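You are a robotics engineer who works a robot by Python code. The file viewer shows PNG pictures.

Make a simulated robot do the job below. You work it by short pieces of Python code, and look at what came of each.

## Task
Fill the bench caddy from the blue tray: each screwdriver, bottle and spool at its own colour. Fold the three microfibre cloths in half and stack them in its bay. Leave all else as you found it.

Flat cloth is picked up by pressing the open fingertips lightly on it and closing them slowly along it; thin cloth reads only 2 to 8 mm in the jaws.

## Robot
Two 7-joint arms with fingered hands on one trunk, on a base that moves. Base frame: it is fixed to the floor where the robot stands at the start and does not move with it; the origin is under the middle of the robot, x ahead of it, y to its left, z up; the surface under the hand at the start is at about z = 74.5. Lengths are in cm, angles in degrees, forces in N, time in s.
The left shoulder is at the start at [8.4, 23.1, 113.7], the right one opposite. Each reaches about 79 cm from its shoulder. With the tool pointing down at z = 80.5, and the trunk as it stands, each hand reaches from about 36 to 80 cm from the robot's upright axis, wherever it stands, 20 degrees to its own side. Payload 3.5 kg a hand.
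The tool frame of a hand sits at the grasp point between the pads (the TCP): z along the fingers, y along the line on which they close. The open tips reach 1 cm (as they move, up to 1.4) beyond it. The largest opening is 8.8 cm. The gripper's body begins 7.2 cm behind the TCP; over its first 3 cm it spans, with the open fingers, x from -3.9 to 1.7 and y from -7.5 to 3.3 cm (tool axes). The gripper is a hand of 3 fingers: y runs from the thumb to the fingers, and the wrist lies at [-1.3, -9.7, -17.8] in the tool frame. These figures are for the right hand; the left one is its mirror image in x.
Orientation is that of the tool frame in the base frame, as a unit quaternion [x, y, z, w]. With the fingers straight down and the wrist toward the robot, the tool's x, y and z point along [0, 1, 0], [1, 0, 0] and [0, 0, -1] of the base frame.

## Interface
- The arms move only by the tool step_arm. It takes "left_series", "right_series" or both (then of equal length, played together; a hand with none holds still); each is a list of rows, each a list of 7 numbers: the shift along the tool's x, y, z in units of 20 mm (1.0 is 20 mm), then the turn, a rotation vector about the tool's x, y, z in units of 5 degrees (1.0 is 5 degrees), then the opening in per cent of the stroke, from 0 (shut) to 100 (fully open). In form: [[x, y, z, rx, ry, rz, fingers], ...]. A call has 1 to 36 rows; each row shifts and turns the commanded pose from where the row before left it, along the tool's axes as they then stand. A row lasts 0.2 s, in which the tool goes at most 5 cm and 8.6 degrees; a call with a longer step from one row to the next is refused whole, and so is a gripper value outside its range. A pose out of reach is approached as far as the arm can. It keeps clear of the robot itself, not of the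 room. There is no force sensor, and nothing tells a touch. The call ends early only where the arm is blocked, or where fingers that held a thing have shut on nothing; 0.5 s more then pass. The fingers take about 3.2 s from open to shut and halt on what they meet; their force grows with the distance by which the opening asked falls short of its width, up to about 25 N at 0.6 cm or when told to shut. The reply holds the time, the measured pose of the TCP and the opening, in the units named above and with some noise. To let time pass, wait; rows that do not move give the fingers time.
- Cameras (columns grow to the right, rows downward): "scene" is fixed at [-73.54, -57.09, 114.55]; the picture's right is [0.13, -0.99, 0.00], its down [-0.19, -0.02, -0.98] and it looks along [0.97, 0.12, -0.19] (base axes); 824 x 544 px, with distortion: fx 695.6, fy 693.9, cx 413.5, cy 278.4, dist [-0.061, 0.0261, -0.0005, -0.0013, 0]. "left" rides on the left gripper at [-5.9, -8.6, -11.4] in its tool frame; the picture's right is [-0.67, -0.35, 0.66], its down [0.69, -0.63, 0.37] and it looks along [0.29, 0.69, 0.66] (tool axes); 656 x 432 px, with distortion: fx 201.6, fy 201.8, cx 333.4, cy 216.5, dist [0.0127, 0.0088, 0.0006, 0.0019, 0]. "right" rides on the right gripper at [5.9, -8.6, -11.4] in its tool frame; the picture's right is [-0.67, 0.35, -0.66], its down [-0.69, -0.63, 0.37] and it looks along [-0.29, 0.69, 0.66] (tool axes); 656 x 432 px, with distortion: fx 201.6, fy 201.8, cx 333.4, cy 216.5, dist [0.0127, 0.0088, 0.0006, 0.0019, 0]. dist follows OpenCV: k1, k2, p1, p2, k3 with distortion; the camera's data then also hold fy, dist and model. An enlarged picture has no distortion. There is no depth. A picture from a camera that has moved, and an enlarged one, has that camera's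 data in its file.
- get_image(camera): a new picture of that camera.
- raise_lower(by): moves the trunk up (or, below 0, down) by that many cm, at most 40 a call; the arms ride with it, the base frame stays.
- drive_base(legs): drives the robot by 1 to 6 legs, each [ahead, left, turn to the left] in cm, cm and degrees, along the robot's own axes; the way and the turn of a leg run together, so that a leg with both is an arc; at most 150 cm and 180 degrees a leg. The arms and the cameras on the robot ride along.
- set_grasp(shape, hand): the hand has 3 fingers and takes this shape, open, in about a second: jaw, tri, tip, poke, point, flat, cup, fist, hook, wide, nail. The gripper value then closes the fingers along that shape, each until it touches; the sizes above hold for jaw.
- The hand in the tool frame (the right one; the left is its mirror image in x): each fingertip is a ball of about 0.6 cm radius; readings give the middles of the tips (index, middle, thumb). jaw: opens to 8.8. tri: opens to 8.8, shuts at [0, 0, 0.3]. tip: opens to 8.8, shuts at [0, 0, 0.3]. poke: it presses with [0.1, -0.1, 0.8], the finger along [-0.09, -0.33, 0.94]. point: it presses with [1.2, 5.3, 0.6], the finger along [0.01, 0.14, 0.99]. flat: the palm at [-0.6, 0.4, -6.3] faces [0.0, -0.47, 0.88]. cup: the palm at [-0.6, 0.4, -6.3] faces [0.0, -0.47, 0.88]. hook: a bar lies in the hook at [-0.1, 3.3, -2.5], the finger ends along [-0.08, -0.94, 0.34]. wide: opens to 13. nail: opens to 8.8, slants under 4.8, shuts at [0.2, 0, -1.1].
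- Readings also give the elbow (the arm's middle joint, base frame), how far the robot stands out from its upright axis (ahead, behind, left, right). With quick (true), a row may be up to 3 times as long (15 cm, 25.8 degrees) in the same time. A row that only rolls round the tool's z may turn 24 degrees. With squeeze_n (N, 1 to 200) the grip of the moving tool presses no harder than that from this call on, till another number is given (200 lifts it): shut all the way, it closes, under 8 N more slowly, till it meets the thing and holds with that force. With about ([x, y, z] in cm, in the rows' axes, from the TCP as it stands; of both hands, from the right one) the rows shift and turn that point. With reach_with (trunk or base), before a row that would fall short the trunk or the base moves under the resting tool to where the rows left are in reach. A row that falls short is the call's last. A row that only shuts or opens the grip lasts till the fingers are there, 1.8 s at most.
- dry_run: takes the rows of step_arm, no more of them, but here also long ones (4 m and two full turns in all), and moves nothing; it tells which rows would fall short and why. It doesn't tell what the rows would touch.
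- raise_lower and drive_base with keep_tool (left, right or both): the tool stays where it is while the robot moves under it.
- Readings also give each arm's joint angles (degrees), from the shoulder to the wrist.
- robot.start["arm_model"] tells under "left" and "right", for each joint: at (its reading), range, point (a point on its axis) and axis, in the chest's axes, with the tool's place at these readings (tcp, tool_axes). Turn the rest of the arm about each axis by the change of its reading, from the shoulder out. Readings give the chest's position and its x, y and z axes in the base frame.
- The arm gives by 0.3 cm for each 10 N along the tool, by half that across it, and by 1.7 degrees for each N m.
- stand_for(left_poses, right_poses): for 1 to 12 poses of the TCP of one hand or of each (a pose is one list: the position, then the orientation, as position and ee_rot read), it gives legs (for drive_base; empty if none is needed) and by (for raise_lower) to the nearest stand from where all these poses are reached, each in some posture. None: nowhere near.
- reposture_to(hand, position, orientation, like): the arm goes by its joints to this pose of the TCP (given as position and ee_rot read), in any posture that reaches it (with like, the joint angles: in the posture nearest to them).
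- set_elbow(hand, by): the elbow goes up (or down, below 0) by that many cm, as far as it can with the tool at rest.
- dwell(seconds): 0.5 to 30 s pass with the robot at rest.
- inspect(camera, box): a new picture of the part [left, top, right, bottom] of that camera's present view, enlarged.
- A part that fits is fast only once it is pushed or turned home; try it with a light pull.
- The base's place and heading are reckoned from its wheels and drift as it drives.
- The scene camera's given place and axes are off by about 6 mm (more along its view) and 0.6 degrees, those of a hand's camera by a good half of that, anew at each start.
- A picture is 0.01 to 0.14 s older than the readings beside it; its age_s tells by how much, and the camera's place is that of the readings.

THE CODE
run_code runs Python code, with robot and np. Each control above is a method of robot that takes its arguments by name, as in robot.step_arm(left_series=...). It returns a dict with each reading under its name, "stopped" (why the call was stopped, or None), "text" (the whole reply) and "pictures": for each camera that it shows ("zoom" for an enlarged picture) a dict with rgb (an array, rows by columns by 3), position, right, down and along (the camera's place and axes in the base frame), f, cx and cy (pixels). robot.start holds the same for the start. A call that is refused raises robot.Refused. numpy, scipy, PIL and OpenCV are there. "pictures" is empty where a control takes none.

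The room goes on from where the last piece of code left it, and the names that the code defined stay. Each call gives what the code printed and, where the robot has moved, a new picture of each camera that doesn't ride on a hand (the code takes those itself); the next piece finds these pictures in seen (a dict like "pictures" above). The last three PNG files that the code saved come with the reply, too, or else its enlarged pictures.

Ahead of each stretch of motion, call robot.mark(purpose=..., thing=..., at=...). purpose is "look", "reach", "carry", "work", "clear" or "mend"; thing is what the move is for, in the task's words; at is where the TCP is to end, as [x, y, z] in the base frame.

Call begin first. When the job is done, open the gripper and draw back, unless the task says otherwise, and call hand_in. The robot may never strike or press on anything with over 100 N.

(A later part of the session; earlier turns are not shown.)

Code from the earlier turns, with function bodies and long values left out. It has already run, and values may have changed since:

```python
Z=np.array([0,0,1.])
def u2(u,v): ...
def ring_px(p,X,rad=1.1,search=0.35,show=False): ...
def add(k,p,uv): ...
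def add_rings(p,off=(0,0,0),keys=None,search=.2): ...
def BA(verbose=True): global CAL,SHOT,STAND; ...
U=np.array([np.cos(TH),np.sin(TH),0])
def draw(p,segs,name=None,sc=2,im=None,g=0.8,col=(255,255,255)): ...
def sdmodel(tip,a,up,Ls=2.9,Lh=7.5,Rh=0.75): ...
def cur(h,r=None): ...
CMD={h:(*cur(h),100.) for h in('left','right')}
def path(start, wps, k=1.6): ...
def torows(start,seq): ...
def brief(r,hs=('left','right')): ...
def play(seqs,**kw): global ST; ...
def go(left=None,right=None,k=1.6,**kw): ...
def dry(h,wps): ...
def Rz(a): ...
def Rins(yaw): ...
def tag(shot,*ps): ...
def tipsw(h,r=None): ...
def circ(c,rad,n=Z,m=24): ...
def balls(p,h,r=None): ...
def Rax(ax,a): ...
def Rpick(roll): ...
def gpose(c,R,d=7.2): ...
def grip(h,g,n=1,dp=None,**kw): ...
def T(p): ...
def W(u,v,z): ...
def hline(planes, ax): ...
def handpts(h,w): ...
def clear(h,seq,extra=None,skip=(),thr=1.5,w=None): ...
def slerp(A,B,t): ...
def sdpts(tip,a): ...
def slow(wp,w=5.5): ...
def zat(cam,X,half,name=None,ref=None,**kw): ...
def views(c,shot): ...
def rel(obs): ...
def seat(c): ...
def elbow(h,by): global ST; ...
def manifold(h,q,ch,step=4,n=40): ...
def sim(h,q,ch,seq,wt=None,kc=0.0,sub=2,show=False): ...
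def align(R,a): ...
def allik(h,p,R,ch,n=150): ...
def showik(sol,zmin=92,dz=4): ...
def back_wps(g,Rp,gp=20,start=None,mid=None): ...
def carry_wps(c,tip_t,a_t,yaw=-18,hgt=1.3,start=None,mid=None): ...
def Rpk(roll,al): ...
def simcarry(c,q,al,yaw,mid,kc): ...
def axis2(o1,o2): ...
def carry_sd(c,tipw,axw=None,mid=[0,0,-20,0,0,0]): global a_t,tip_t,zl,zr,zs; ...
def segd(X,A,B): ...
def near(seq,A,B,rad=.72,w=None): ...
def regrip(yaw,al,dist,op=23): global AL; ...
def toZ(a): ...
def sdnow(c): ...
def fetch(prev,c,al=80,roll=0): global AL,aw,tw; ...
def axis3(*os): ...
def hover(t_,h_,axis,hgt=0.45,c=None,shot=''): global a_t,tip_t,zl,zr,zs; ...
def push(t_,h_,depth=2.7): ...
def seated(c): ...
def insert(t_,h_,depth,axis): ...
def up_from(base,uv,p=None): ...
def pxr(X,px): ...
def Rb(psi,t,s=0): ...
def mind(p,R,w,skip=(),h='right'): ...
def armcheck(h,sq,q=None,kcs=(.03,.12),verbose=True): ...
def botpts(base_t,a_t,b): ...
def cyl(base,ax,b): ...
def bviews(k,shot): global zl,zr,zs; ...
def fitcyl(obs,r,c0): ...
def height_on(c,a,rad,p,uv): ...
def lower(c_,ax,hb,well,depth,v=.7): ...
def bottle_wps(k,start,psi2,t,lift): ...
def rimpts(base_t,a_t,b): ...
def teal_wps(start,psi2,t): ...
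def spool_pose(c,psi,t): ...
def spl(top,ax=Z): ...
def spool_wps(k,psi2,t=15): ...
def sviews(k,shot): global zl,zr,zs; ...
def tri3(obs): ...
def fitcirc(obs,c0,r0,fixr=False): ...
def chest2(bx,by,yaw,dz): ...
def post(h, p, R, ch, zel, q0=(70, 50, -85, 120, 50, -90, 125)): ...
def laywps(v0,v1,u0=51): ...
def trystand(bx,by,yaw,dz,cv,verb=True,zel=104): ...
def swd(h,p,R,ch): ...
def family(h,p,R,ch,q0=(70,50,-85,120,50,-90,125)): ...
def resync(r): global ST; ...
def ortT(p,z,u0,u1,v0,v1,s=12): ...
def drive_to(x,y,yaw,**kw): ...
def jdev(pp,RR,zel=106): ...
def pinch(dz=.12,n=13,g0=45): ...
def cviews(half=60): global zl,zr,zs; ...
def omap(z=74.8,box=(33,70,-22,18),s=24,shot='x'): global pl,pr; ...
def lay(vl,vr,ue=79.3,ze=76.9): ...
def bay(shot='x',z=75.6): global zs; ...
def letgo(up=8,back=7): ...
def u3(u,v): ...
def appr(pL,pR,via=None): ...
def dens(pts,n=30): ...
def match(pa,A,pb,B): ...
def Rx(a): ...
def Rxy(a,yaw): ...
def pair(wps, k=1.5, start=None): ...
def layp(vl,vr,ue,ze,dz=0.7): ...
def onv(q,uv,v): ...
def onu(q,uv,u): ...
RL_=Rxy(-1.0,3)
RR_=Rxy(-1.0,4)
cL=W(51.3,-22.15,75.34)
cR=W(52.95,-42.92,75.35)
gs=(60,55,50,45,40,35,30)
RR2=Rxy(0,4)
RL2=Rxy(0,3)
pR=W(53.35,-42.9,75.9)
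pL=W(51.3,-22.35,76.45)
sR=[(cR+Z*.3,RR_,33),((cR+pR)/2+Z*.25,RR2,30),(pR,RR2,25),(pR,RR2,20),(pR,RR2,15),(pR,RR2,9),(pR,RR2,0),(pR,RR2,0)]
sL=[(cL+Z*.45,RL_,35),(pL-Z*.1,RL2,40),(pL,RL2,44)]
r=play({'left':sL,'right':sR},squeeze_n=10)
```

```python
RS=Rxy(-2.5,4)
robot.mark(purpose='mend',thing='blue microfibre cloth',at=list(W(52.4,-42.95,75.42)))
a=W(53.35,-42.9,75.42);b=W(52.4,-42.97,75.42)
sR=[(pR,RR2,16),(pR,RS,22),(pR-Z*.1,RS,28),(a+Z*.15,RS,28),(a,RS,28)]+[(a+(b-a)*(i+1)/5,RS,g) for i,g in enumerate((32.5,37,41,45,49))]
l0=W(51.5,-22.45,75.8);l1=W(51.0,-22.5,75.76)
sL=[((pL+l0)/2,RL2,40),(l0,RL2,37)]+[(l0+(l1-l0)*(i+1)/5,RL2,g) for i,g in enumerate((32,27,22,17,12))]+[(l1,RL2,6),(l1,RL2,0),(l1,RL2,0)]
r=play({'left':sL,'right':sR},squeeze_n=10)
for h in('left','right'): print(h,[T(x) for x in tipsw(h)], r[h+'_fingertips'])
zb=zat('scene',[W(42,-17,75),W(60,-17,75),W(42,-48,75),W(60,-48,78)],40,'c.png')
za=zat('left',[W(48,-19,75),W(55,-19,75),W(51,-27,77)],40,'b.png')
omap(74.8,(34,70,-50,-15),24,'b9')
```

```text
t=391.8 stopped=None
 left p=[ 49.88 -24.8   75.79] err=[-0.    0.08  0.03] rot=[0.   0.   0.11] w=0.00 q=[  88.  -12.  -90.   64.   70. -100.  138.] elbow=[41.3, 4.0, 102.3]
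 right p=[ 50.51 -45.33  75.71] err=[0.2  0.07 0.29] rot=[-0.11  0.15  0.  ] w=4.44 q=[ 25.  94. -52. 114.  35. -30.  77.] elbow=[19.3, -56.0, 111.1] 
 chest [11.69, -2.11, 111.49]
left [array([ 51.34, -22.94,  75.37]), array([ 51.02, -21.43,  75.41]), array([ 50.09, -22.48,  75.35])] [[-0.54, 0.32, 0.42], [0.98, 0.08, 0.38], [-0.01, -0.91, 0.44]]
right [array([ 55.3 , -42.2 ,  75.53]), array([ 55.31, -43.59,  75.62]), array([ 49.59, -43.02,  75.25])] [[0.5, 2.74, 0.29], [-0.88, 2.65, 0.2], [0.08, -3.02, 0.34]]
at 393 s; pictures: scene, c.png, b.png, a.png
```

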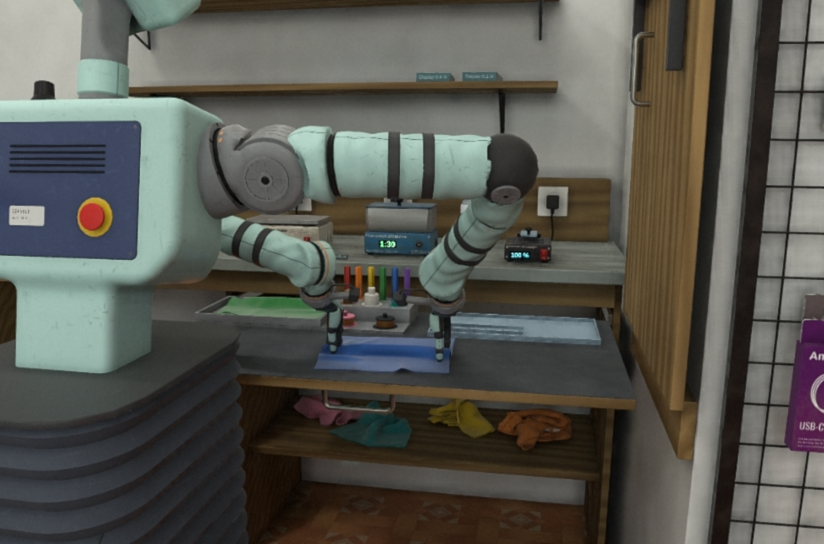

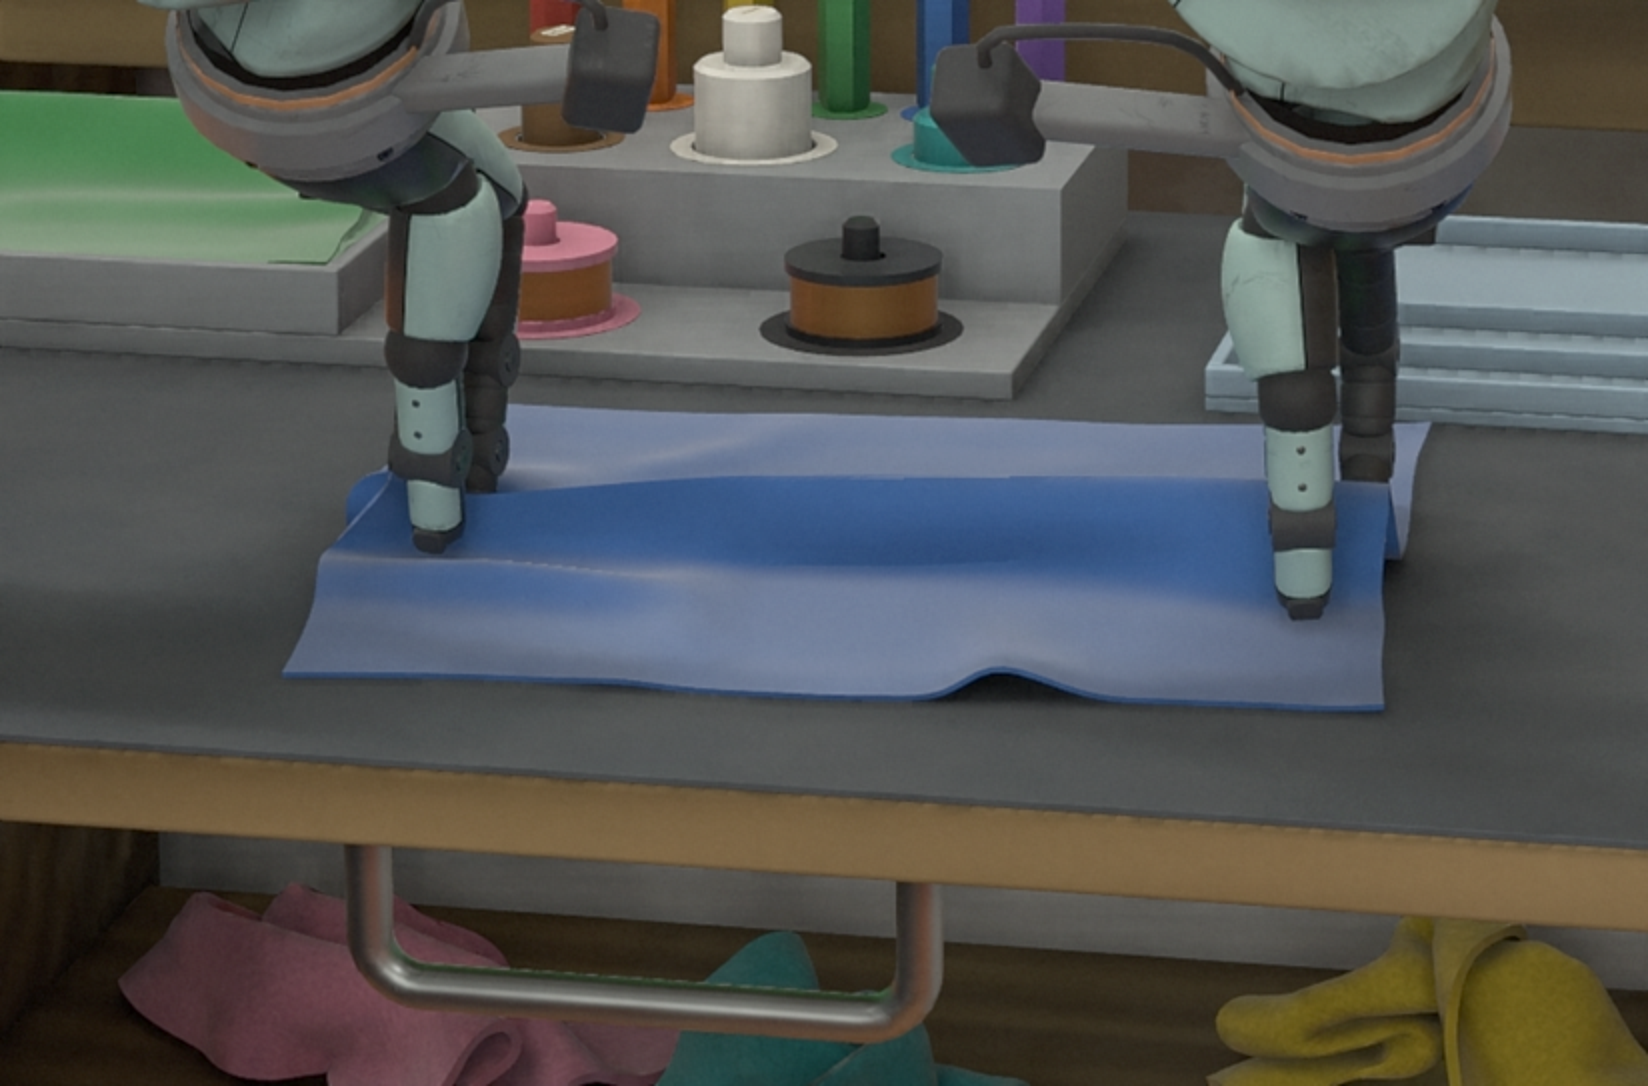

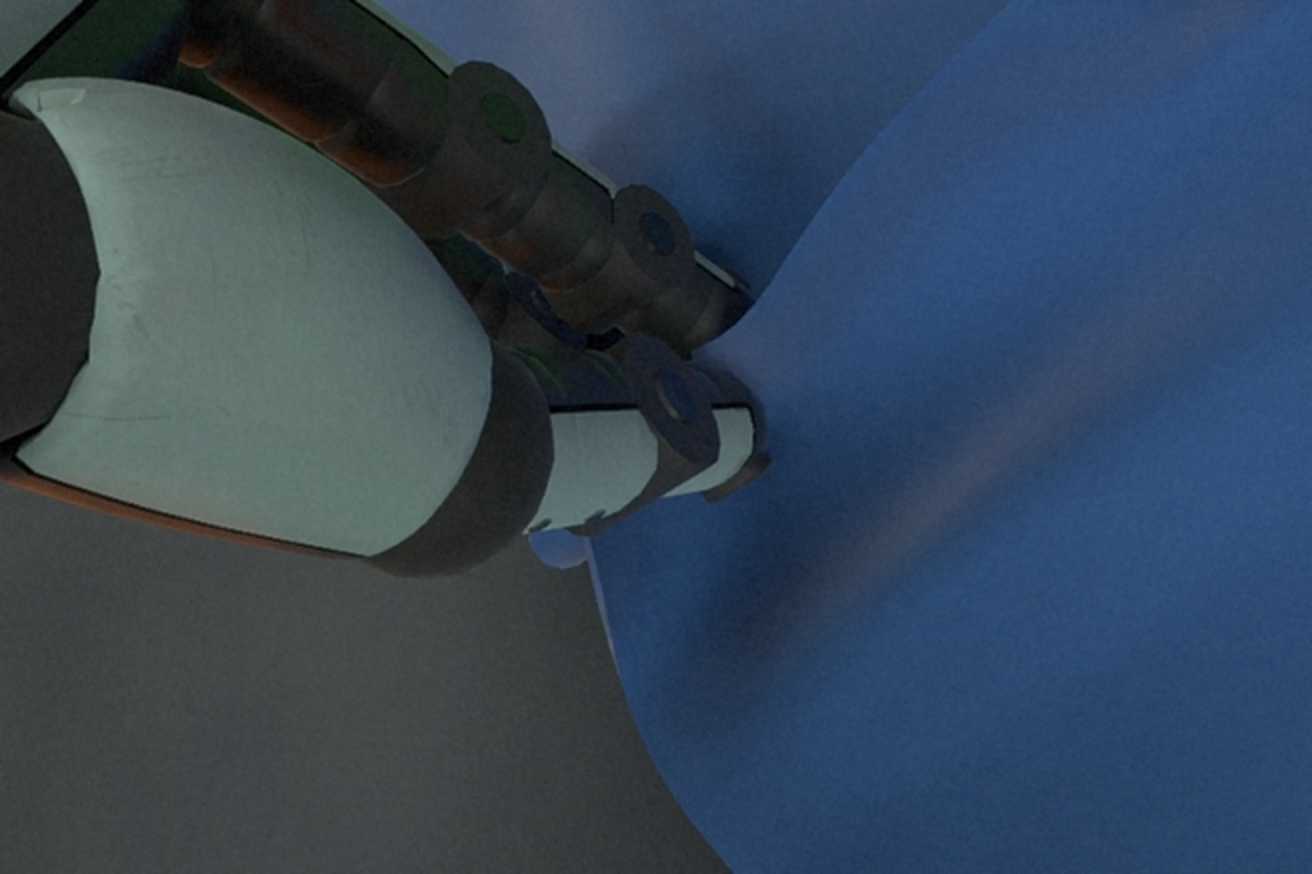

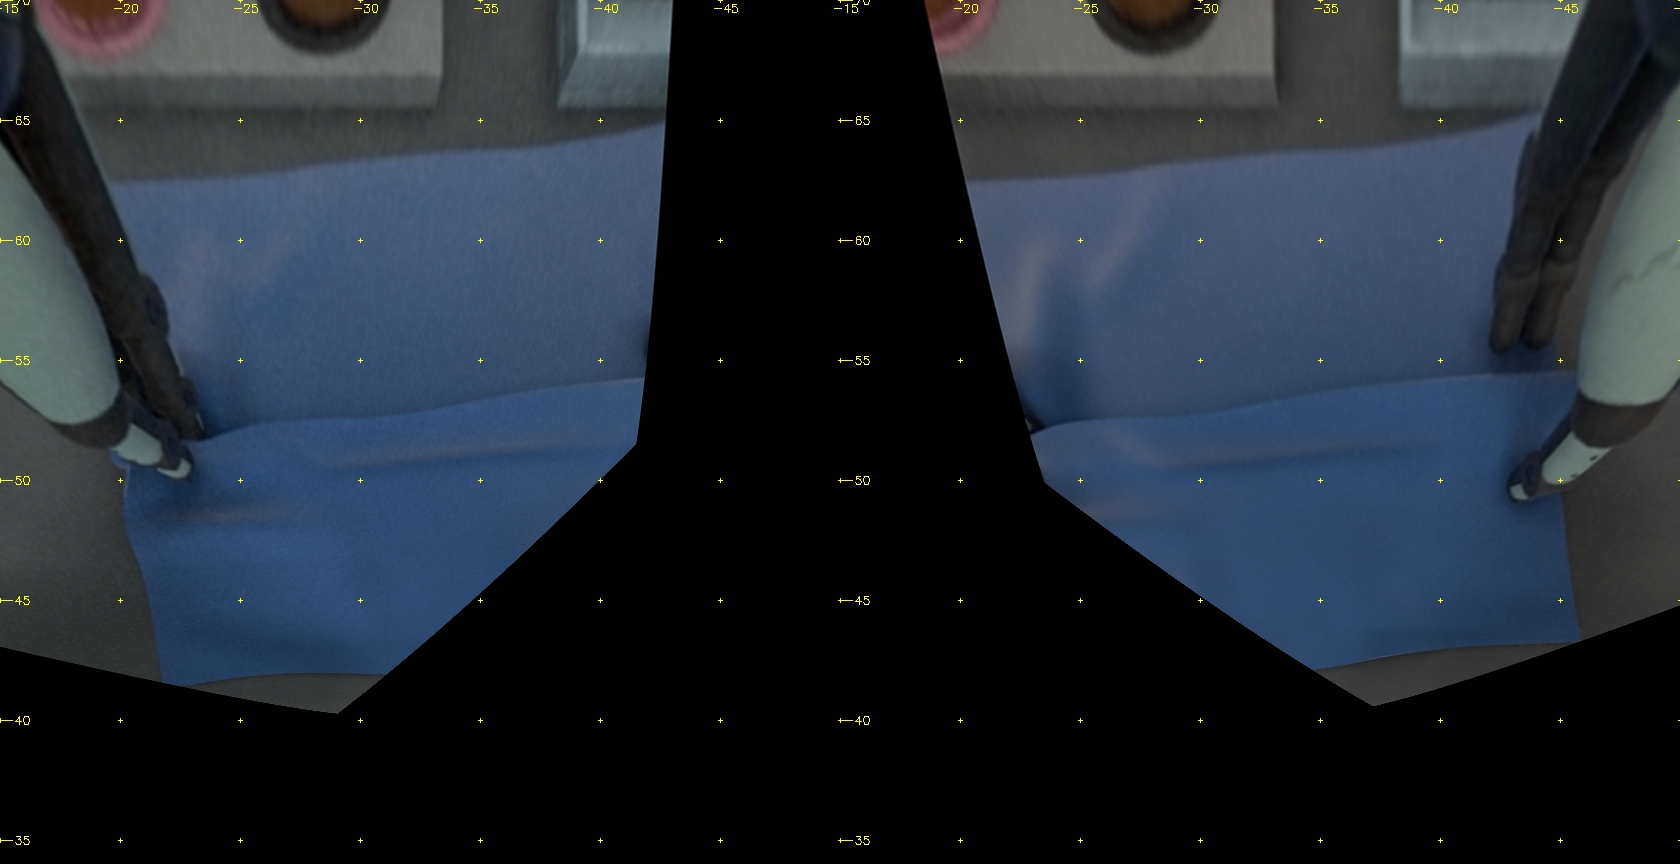

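```python
robot.mark(purpose='work',thing='blue microfibre cloth',at=list(W(53.15,-42.9,75.8)))
p0,R0,_=CMD['right'];h1=W(53.15,-42.9,76.75);h2=W(53.15,-42.9,75.78)
sR=[(p0+Z*.6,R0,47),(p0*.7+h1*.3+Z*.75,RR2,41),(p0*.4+h1*.6+Z*.5,RR2,35),(h1,RR2,29),(h1-Z*.1,RR2,23),(h2+Z*.45,RR2,22),(h2+Z*.1,RR2,22),(h2,RR2,17),(h2,RR2,12),(h2,RR2,0),(h2,RR2,0)]
r=play({'right':sR},squeeze_n=10)
for h in('left','right'): print(h,[T(x) for x in tipsw(h)], r[h+'_fingertips'],r[h+'_width'])
zb=zat('scene',[W(42,-17,75),W(60,-17,75),W(42,-48,75),W(60,-48,78)],40,'c.png')
za=zat('right',[W(50,-45,75),W(56,-45,75),W(53,-38,77)],40,'b.png')
omap(74.8,(34,70,-50,-15),24,'b10')
```

```text
t=396.3 stopped=None
 right p=[ 51.09 -45.35  75.84] err=[0.03 0.01 0.06] rot=[-0.08  0.08 -0.16] w=0.83 q=[ 30.  93. -56. 113.  44. -32.  70.] elbow=[20.2, -55.9, 111.2] 
 chest [11.68, -2.17, 111.48]
left [array([ 51.18, -23.23,  75.38]), array([ 50.96, -21.45,  75.45]), array([ 50.28, -22.7 ,  75.44])] [[-0.79, 0.15, 0.4], [1.0, 0.03, 0.33], [-0.22, -0.72, 0.34]] 0.0
right [array([ 53.74, -42.38,  75.59]), array([ 54.1 , -43.64,  75.64]), array([ 52.63, -42.93,  75.75])] [[0.47, 0.6, 0.25], [-0.81, 0.87, 0.2], [-0.01, -0.55, 0.09]] 0.83
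at 396 s; pictures: scene, c.png, b.png, a.png
```

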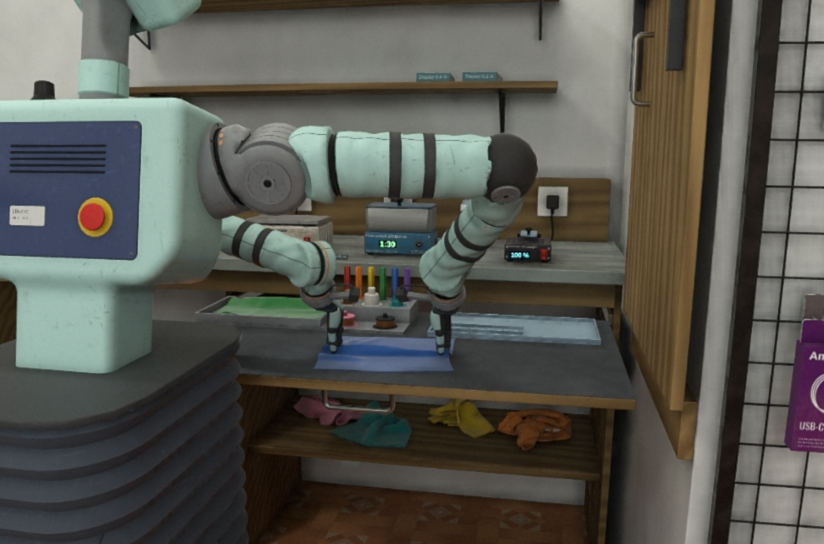

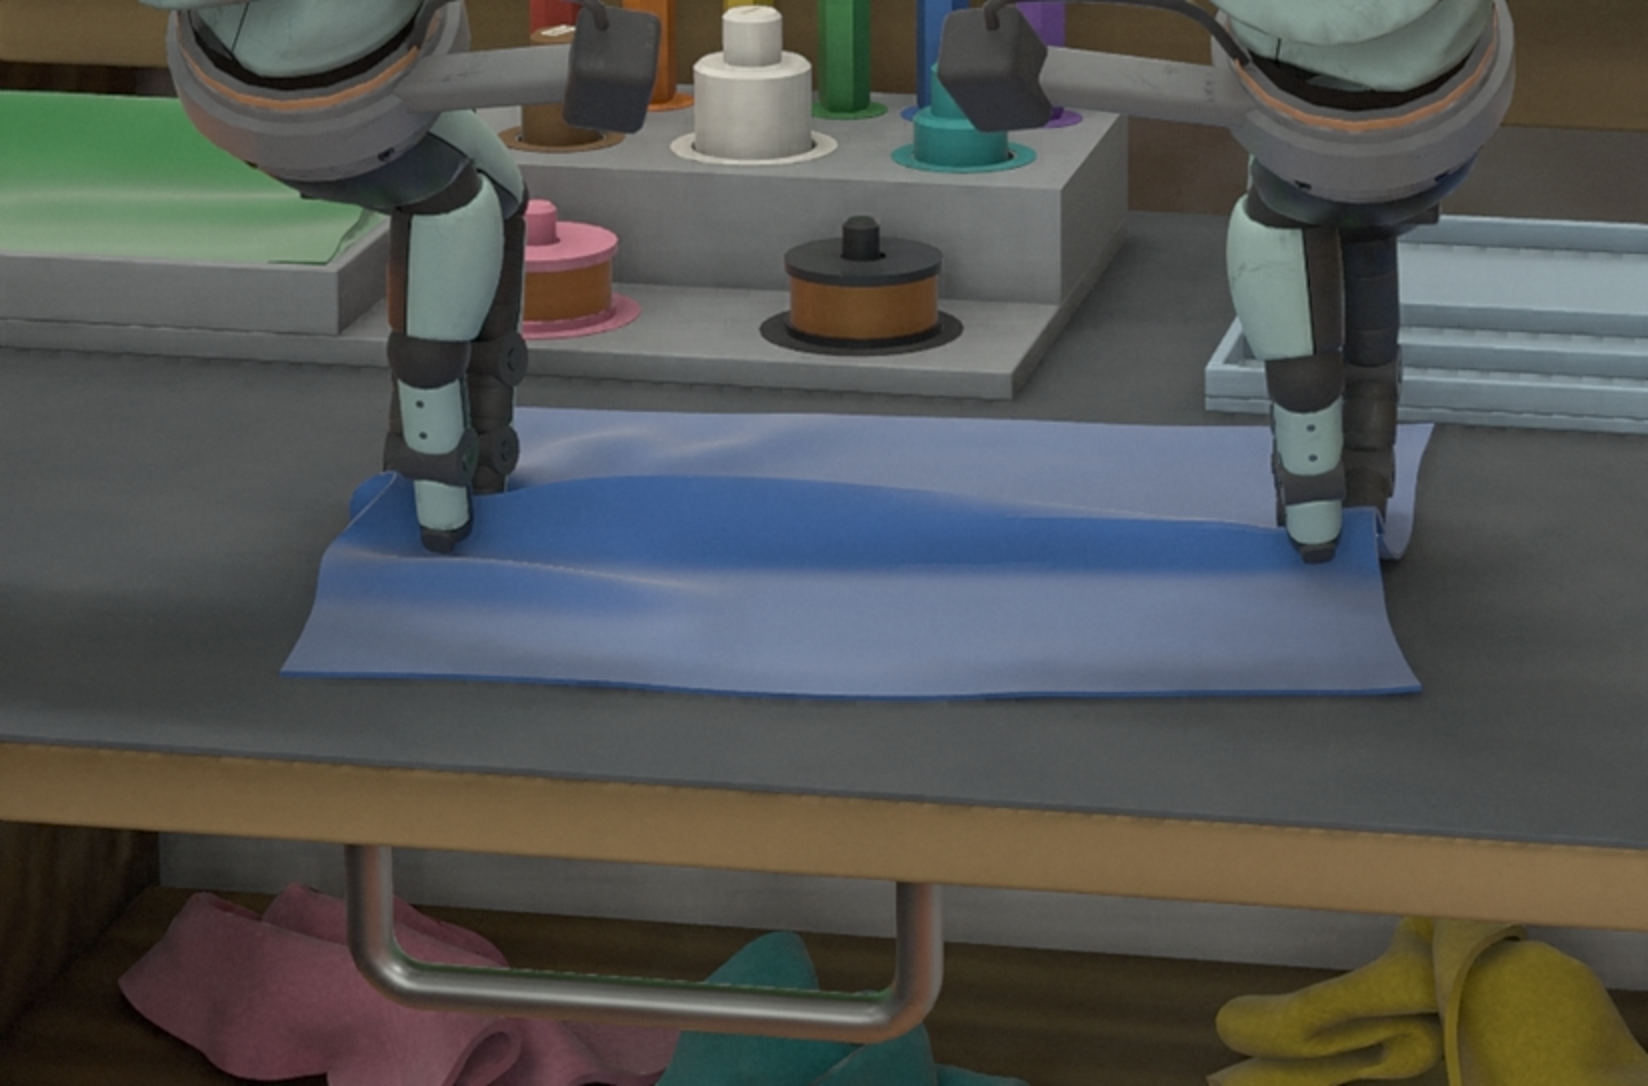

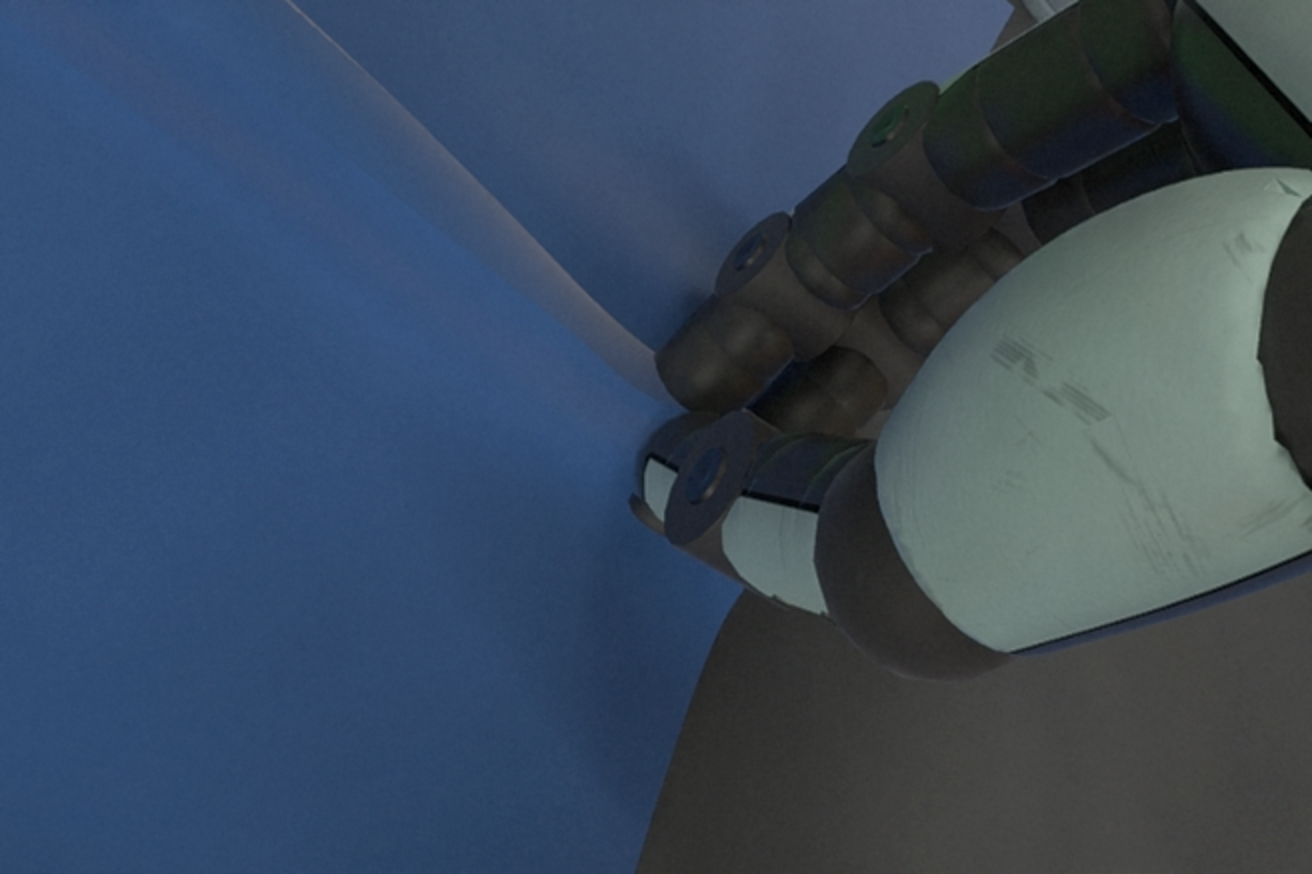

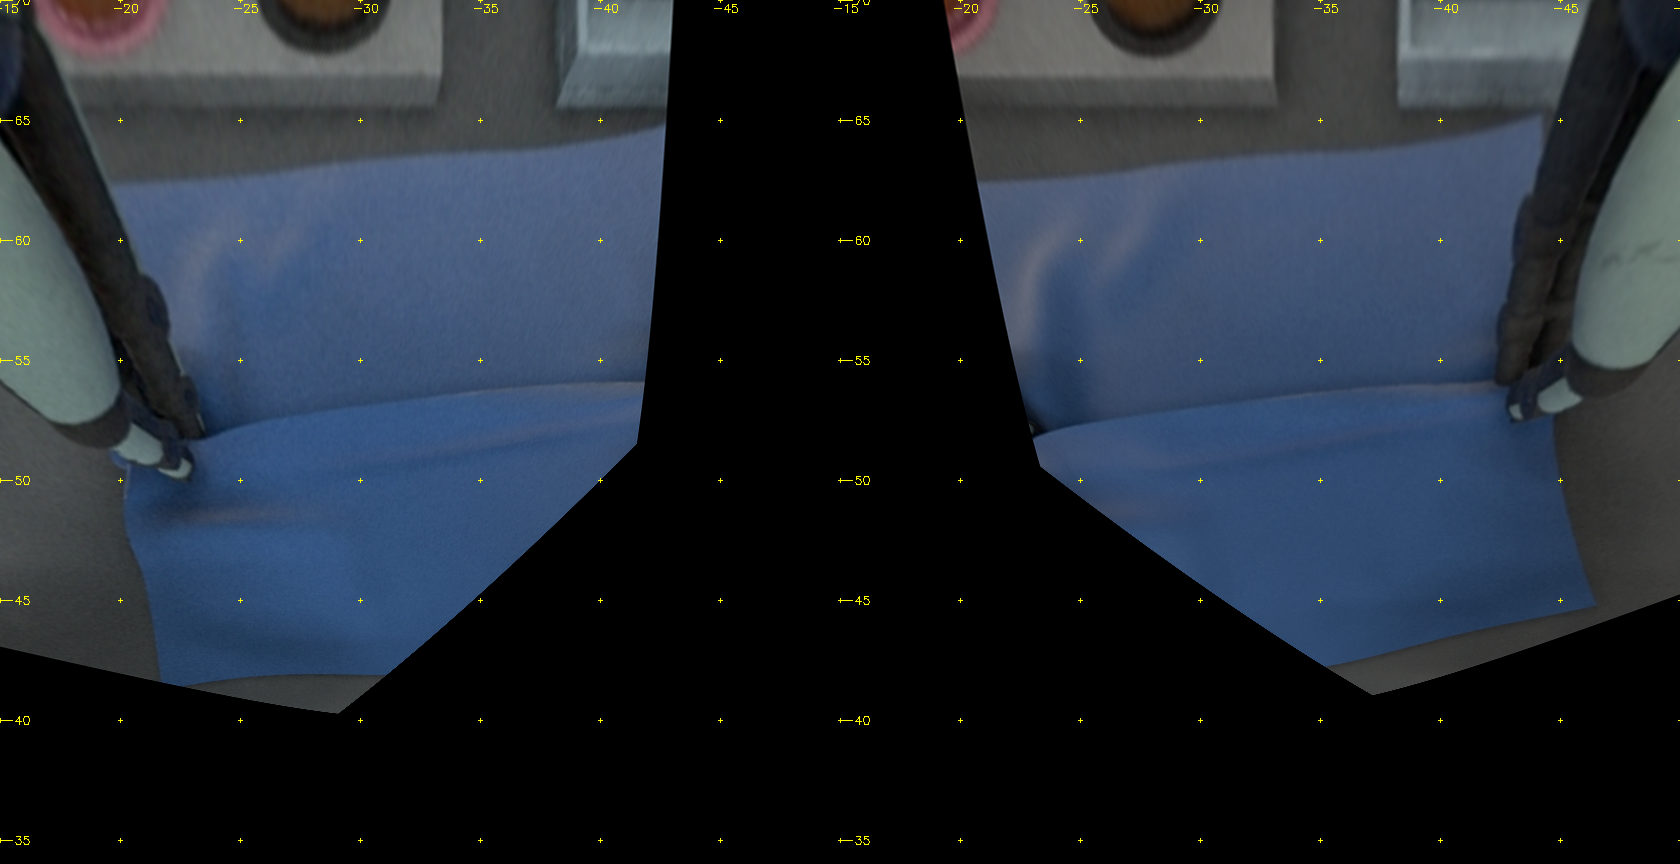

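```python
robot.mark(purpose='mend',thing='blue microfibre cloth',at=list(W(53.6,-42.9,77.2)))
h3=W(53.7,-42.9,77.1)
sR=[(h2,RR2,16),(h2+Z*.3,RR2,22),(h2*.7+h3*.3+Z*.3,RR2,28),(h2*.3+h3*.7+Z*.2,RR2,34),(h3,RR2,40),(h3,RR2,45)]
sL=[(l1+Z*dz,RL2,0) for dz in(.1,.3,.6,1.0,1.4,1.6)]
r=play({'left':sL,'right':sR},squeeze_n=8)
for h in('left','right'): print(h,[T(x) for x in tipsw(h)], r[h+'_fingertips'],r[h+'_width'])
zb=zat('scene',[W(42,-17,75),W(60,-17,75),W(42,-48,75),W(60,-48,78)],40,'c.png')
za=zat('scene',[W(45,-40,75),W(60,-40,75),W(45,-47,75),W(60,-47,78)],30,'b.png')
omap(74.8,(34,70,-50,-15),24,'b11')
```

```text
t=398.1 stopped=None
 left p=[ 49.85 -24.79  77.31] err=[-0.03  0.09 -0.05] rot=[0.   0.   0.11] w=0.00 q=[  90.  -11.  -88.   66.   72. -102.  139.] elbow=[41.9, 4.3, 103.0]
 right p=[ 51.63 -45.4   77.14] err=[ 0.02 -0.01  0.04] rot=[-0.08  0.08 -0.16] w=3.72 q=[ 32.  95. -56. 114.  48. -32.  68.] elbow=[20.3, -55.9, 112.0] 
 chest [11.69, -2.19, 111.48]
left [array([ 51.29, -22.86,  76.97]), array([ 51.04, -21.48,  76.89]), array([ 50.31, -22.47,  76.99])] [[-0.47, 0.3, 0.34], [0.92, 0.12, 0.42], [-0.03, -0.66, 0.32]] 0.0
right [array([ 56.28, -42.18,  76.89]), array([ 56.37, -43.68,  76.86]), array([ 51.07, -43.09,  76.89])] [[0.56, 2.61, 0.25], [-0.95, 2.6, 0.28], [0.0, -2.65, 0.25]] 3.72
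at 398 s; pictures: scene, c.png, b.png, a.png
```

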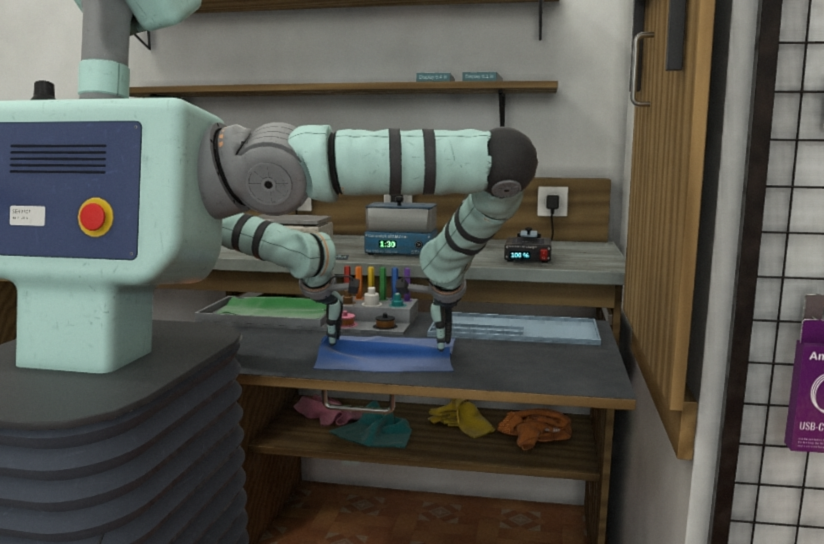

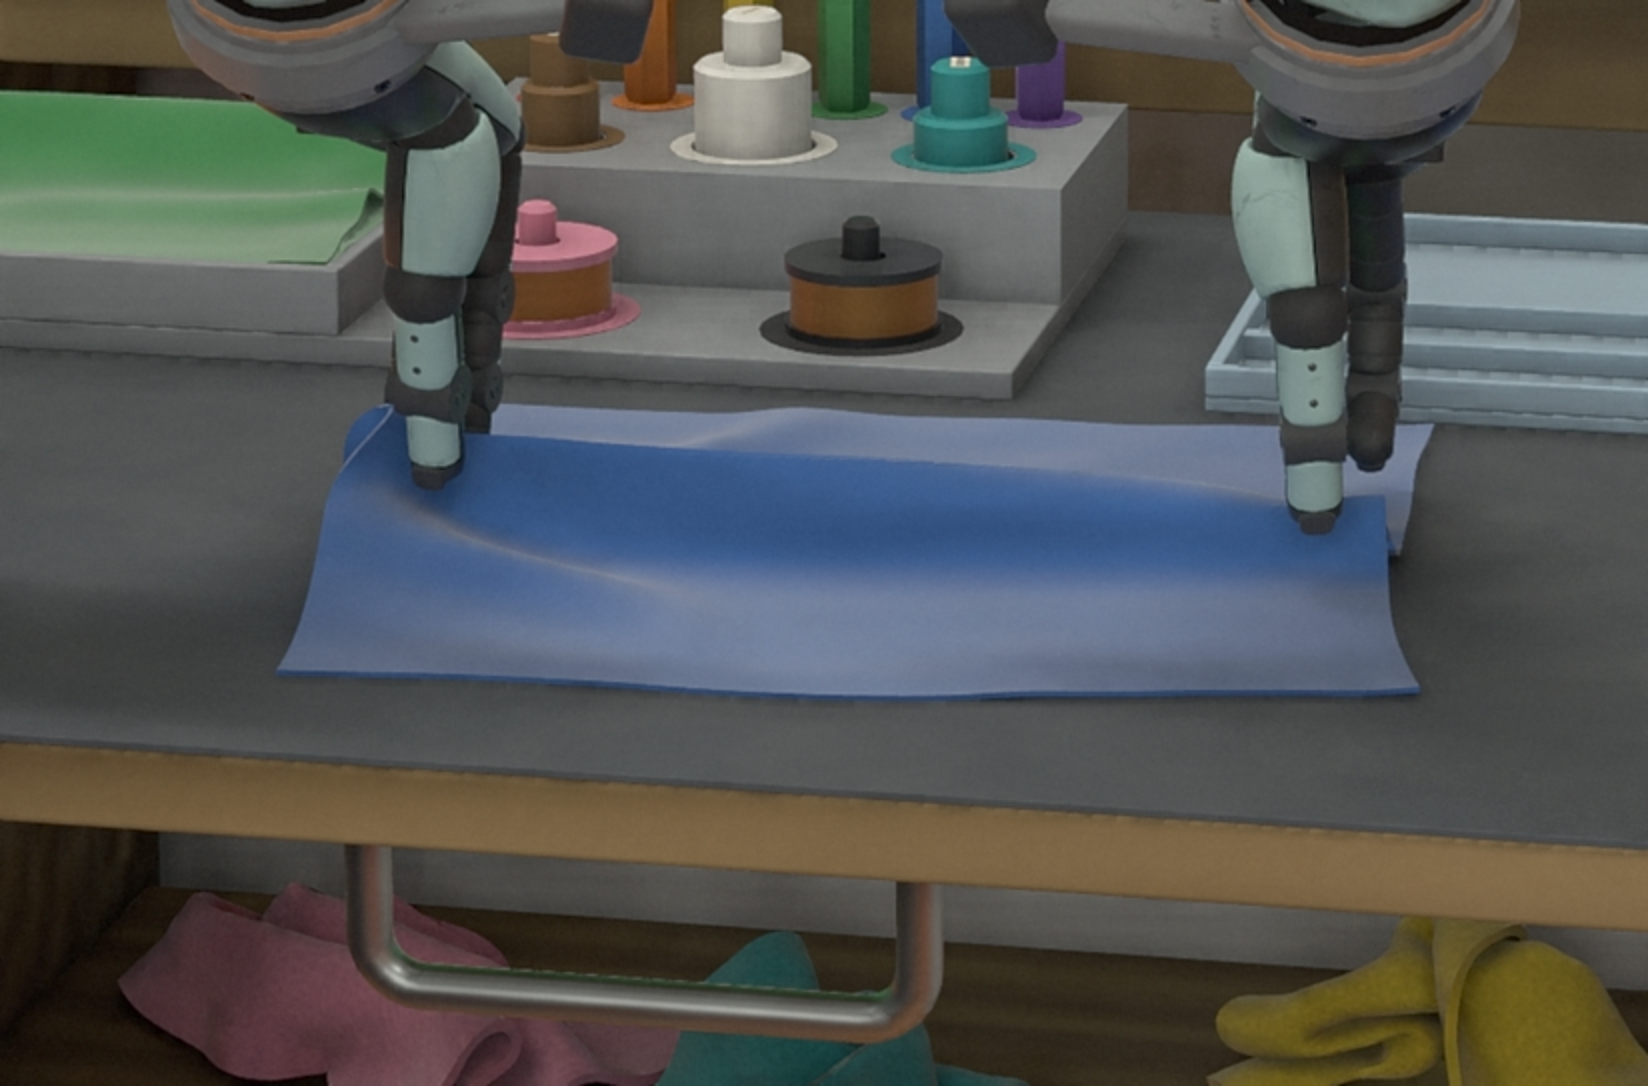

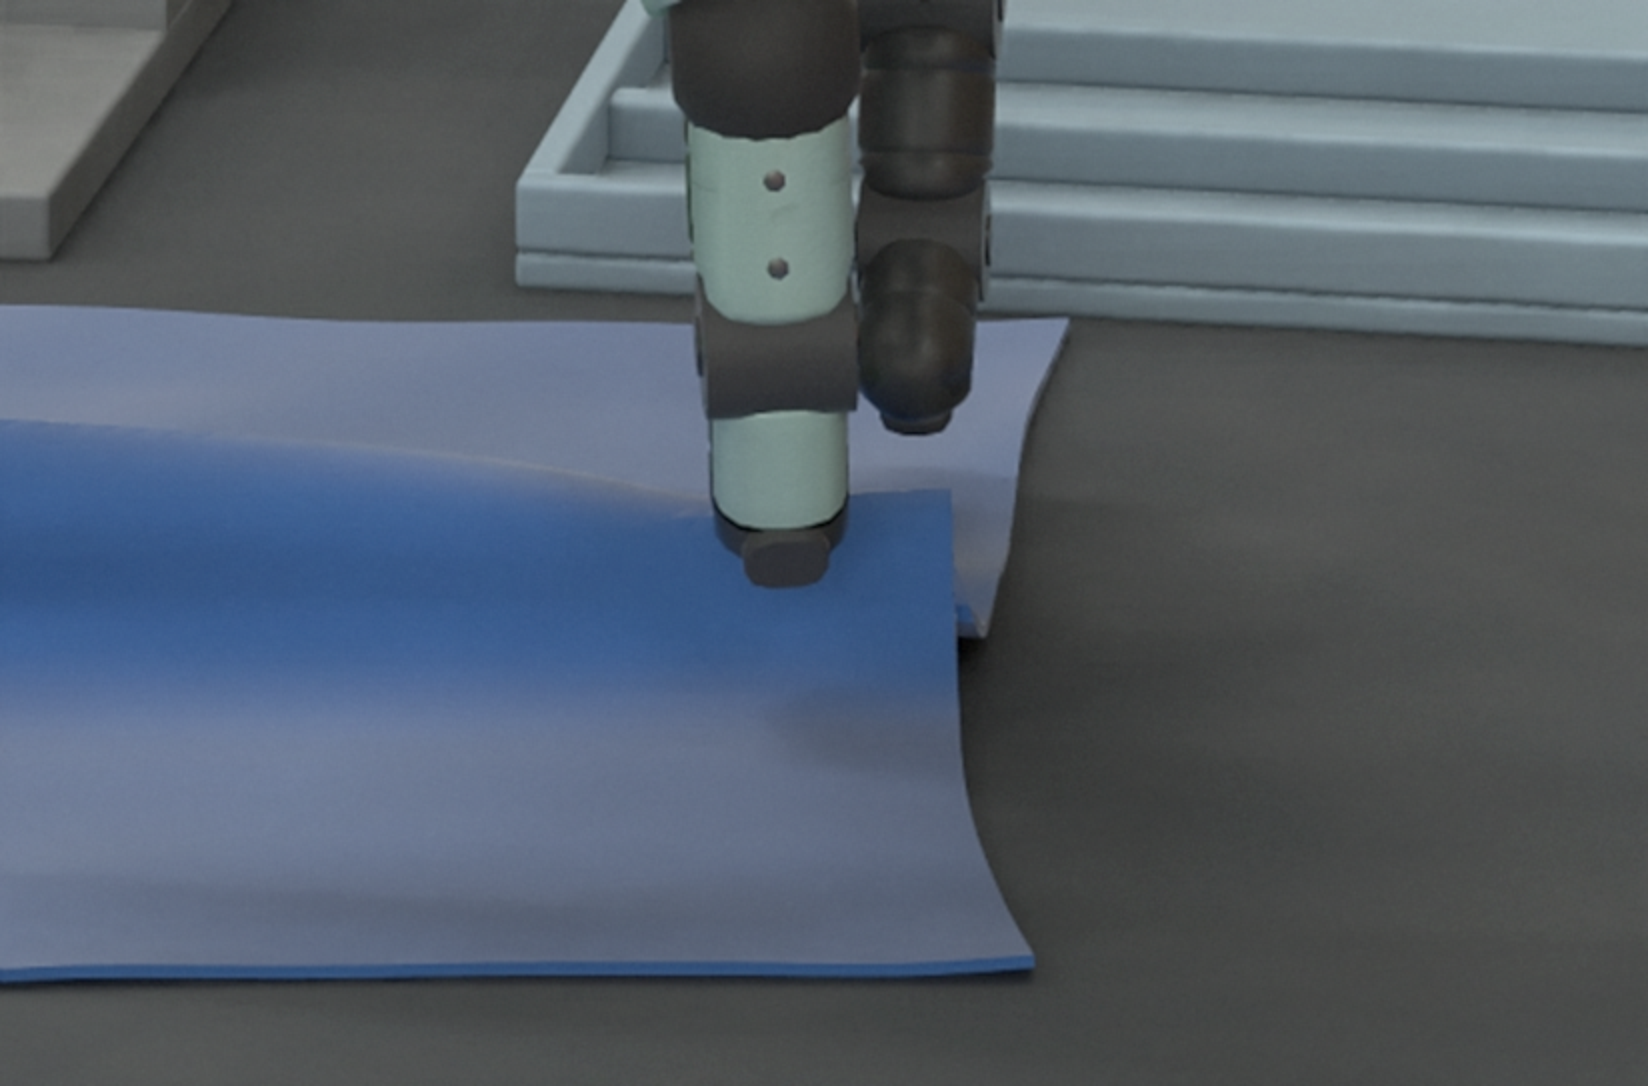

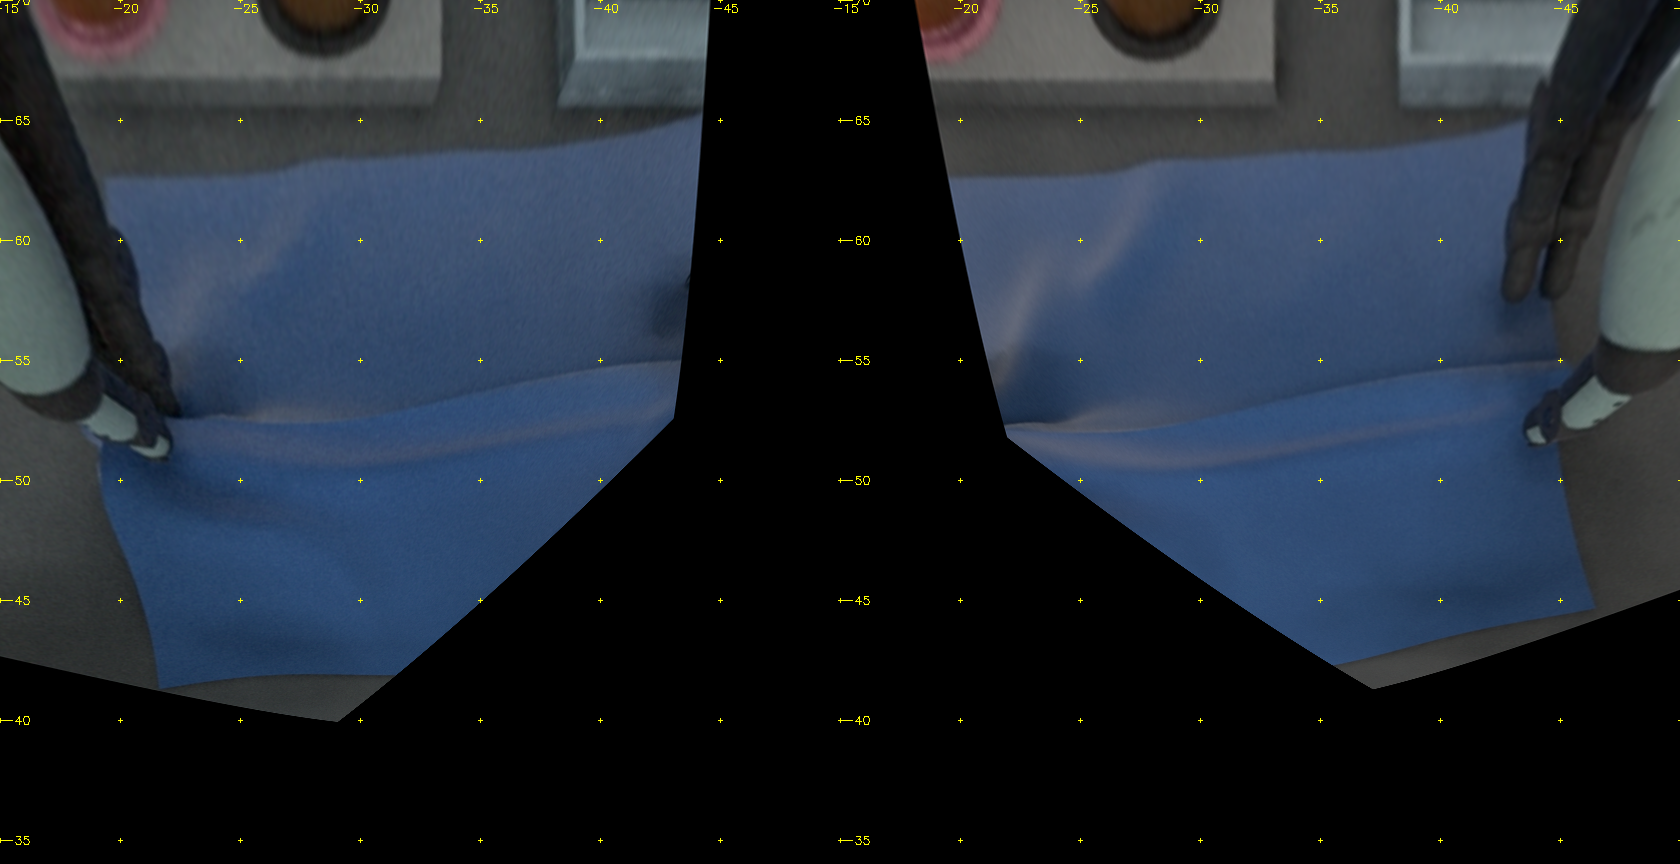

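```python
a=W(53.65,-42.9,75.42);b=W(52.6,-42.97,75.42);h4=W(53.8,-42.9,77.9)
robot.mark(purpose='mend',thing='blue microfibre cloth',at=list(h4))
sR=[(a+Z*1.1,RS,45),(a+Z*.5,RS,45),(a+Z*.15,RS,45),(a,RS,45)]+[(a+(b-a)*(i+1)/4,RS,g) for i,g in enumerate((49,53,57,61))]
sR+=[(b+Z*.5,RS,61),(b+Z*1.3,RR2,59),(b+Z*2.1+U*.2,RR2,53),(b*.5+h4*.5+Z*1.25,RR2,47),(h4,RR2,41),(h4,RR2,35),(h4,RR2,31)]
r=play({'right':sR},squeeze_n=15)
for h in('left','right'): print(h,[T(x) for x in tipsw(h)], r[h+'_fingertips'],r[h+'_width'])
zb=zat('scene',[W(42,-17,75),W(60,-17,75),W(42,-48,75),W(60,-48,78)],40,'c.png')
za=zat('scene',[W(45,-40,75),W(60,-40,75),W(45,-47,75),W(60,-47,78)],30,'b.png')
omap(74.8,(34,70,-50,-15),24,'b12')
```

```text
t=402.5 stopped=None
 right p=[ 51.74 -45.35  77.94] err=[0.03 0.04 0.04] rot=[-0.    0.32  0.  ] w=2.65 q=[ 32.  96. -56. 114.  50. -32.  67.] elbow=[20.2, -55.9, 112.5] 
 chest [11.69, -2.19, 111.48]
left [array([ 51.27, -22.89,  76.99]), array([ 51.02, -21.51,  76.91]), array([ 50.29, -22.5 ,  77.01])] [[-0.47, 0.3, 0.34], [0.92, 0.12, 0.42], [-0.03, -0.66, 0.32]] 0.0
right [array([ 55.68, -42.23,  77.48]), array([ 55.91, -43.63,  77.55]), array([ 51.77, -43.04,  77.77])] [[0.49, 1.9, 0.45], [-0.92, 2.03, 0.38], [-0.04, -2.06, 0.18]] 2.65
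at 403 s; pictures: scene, c.png, b.png, a.png
```

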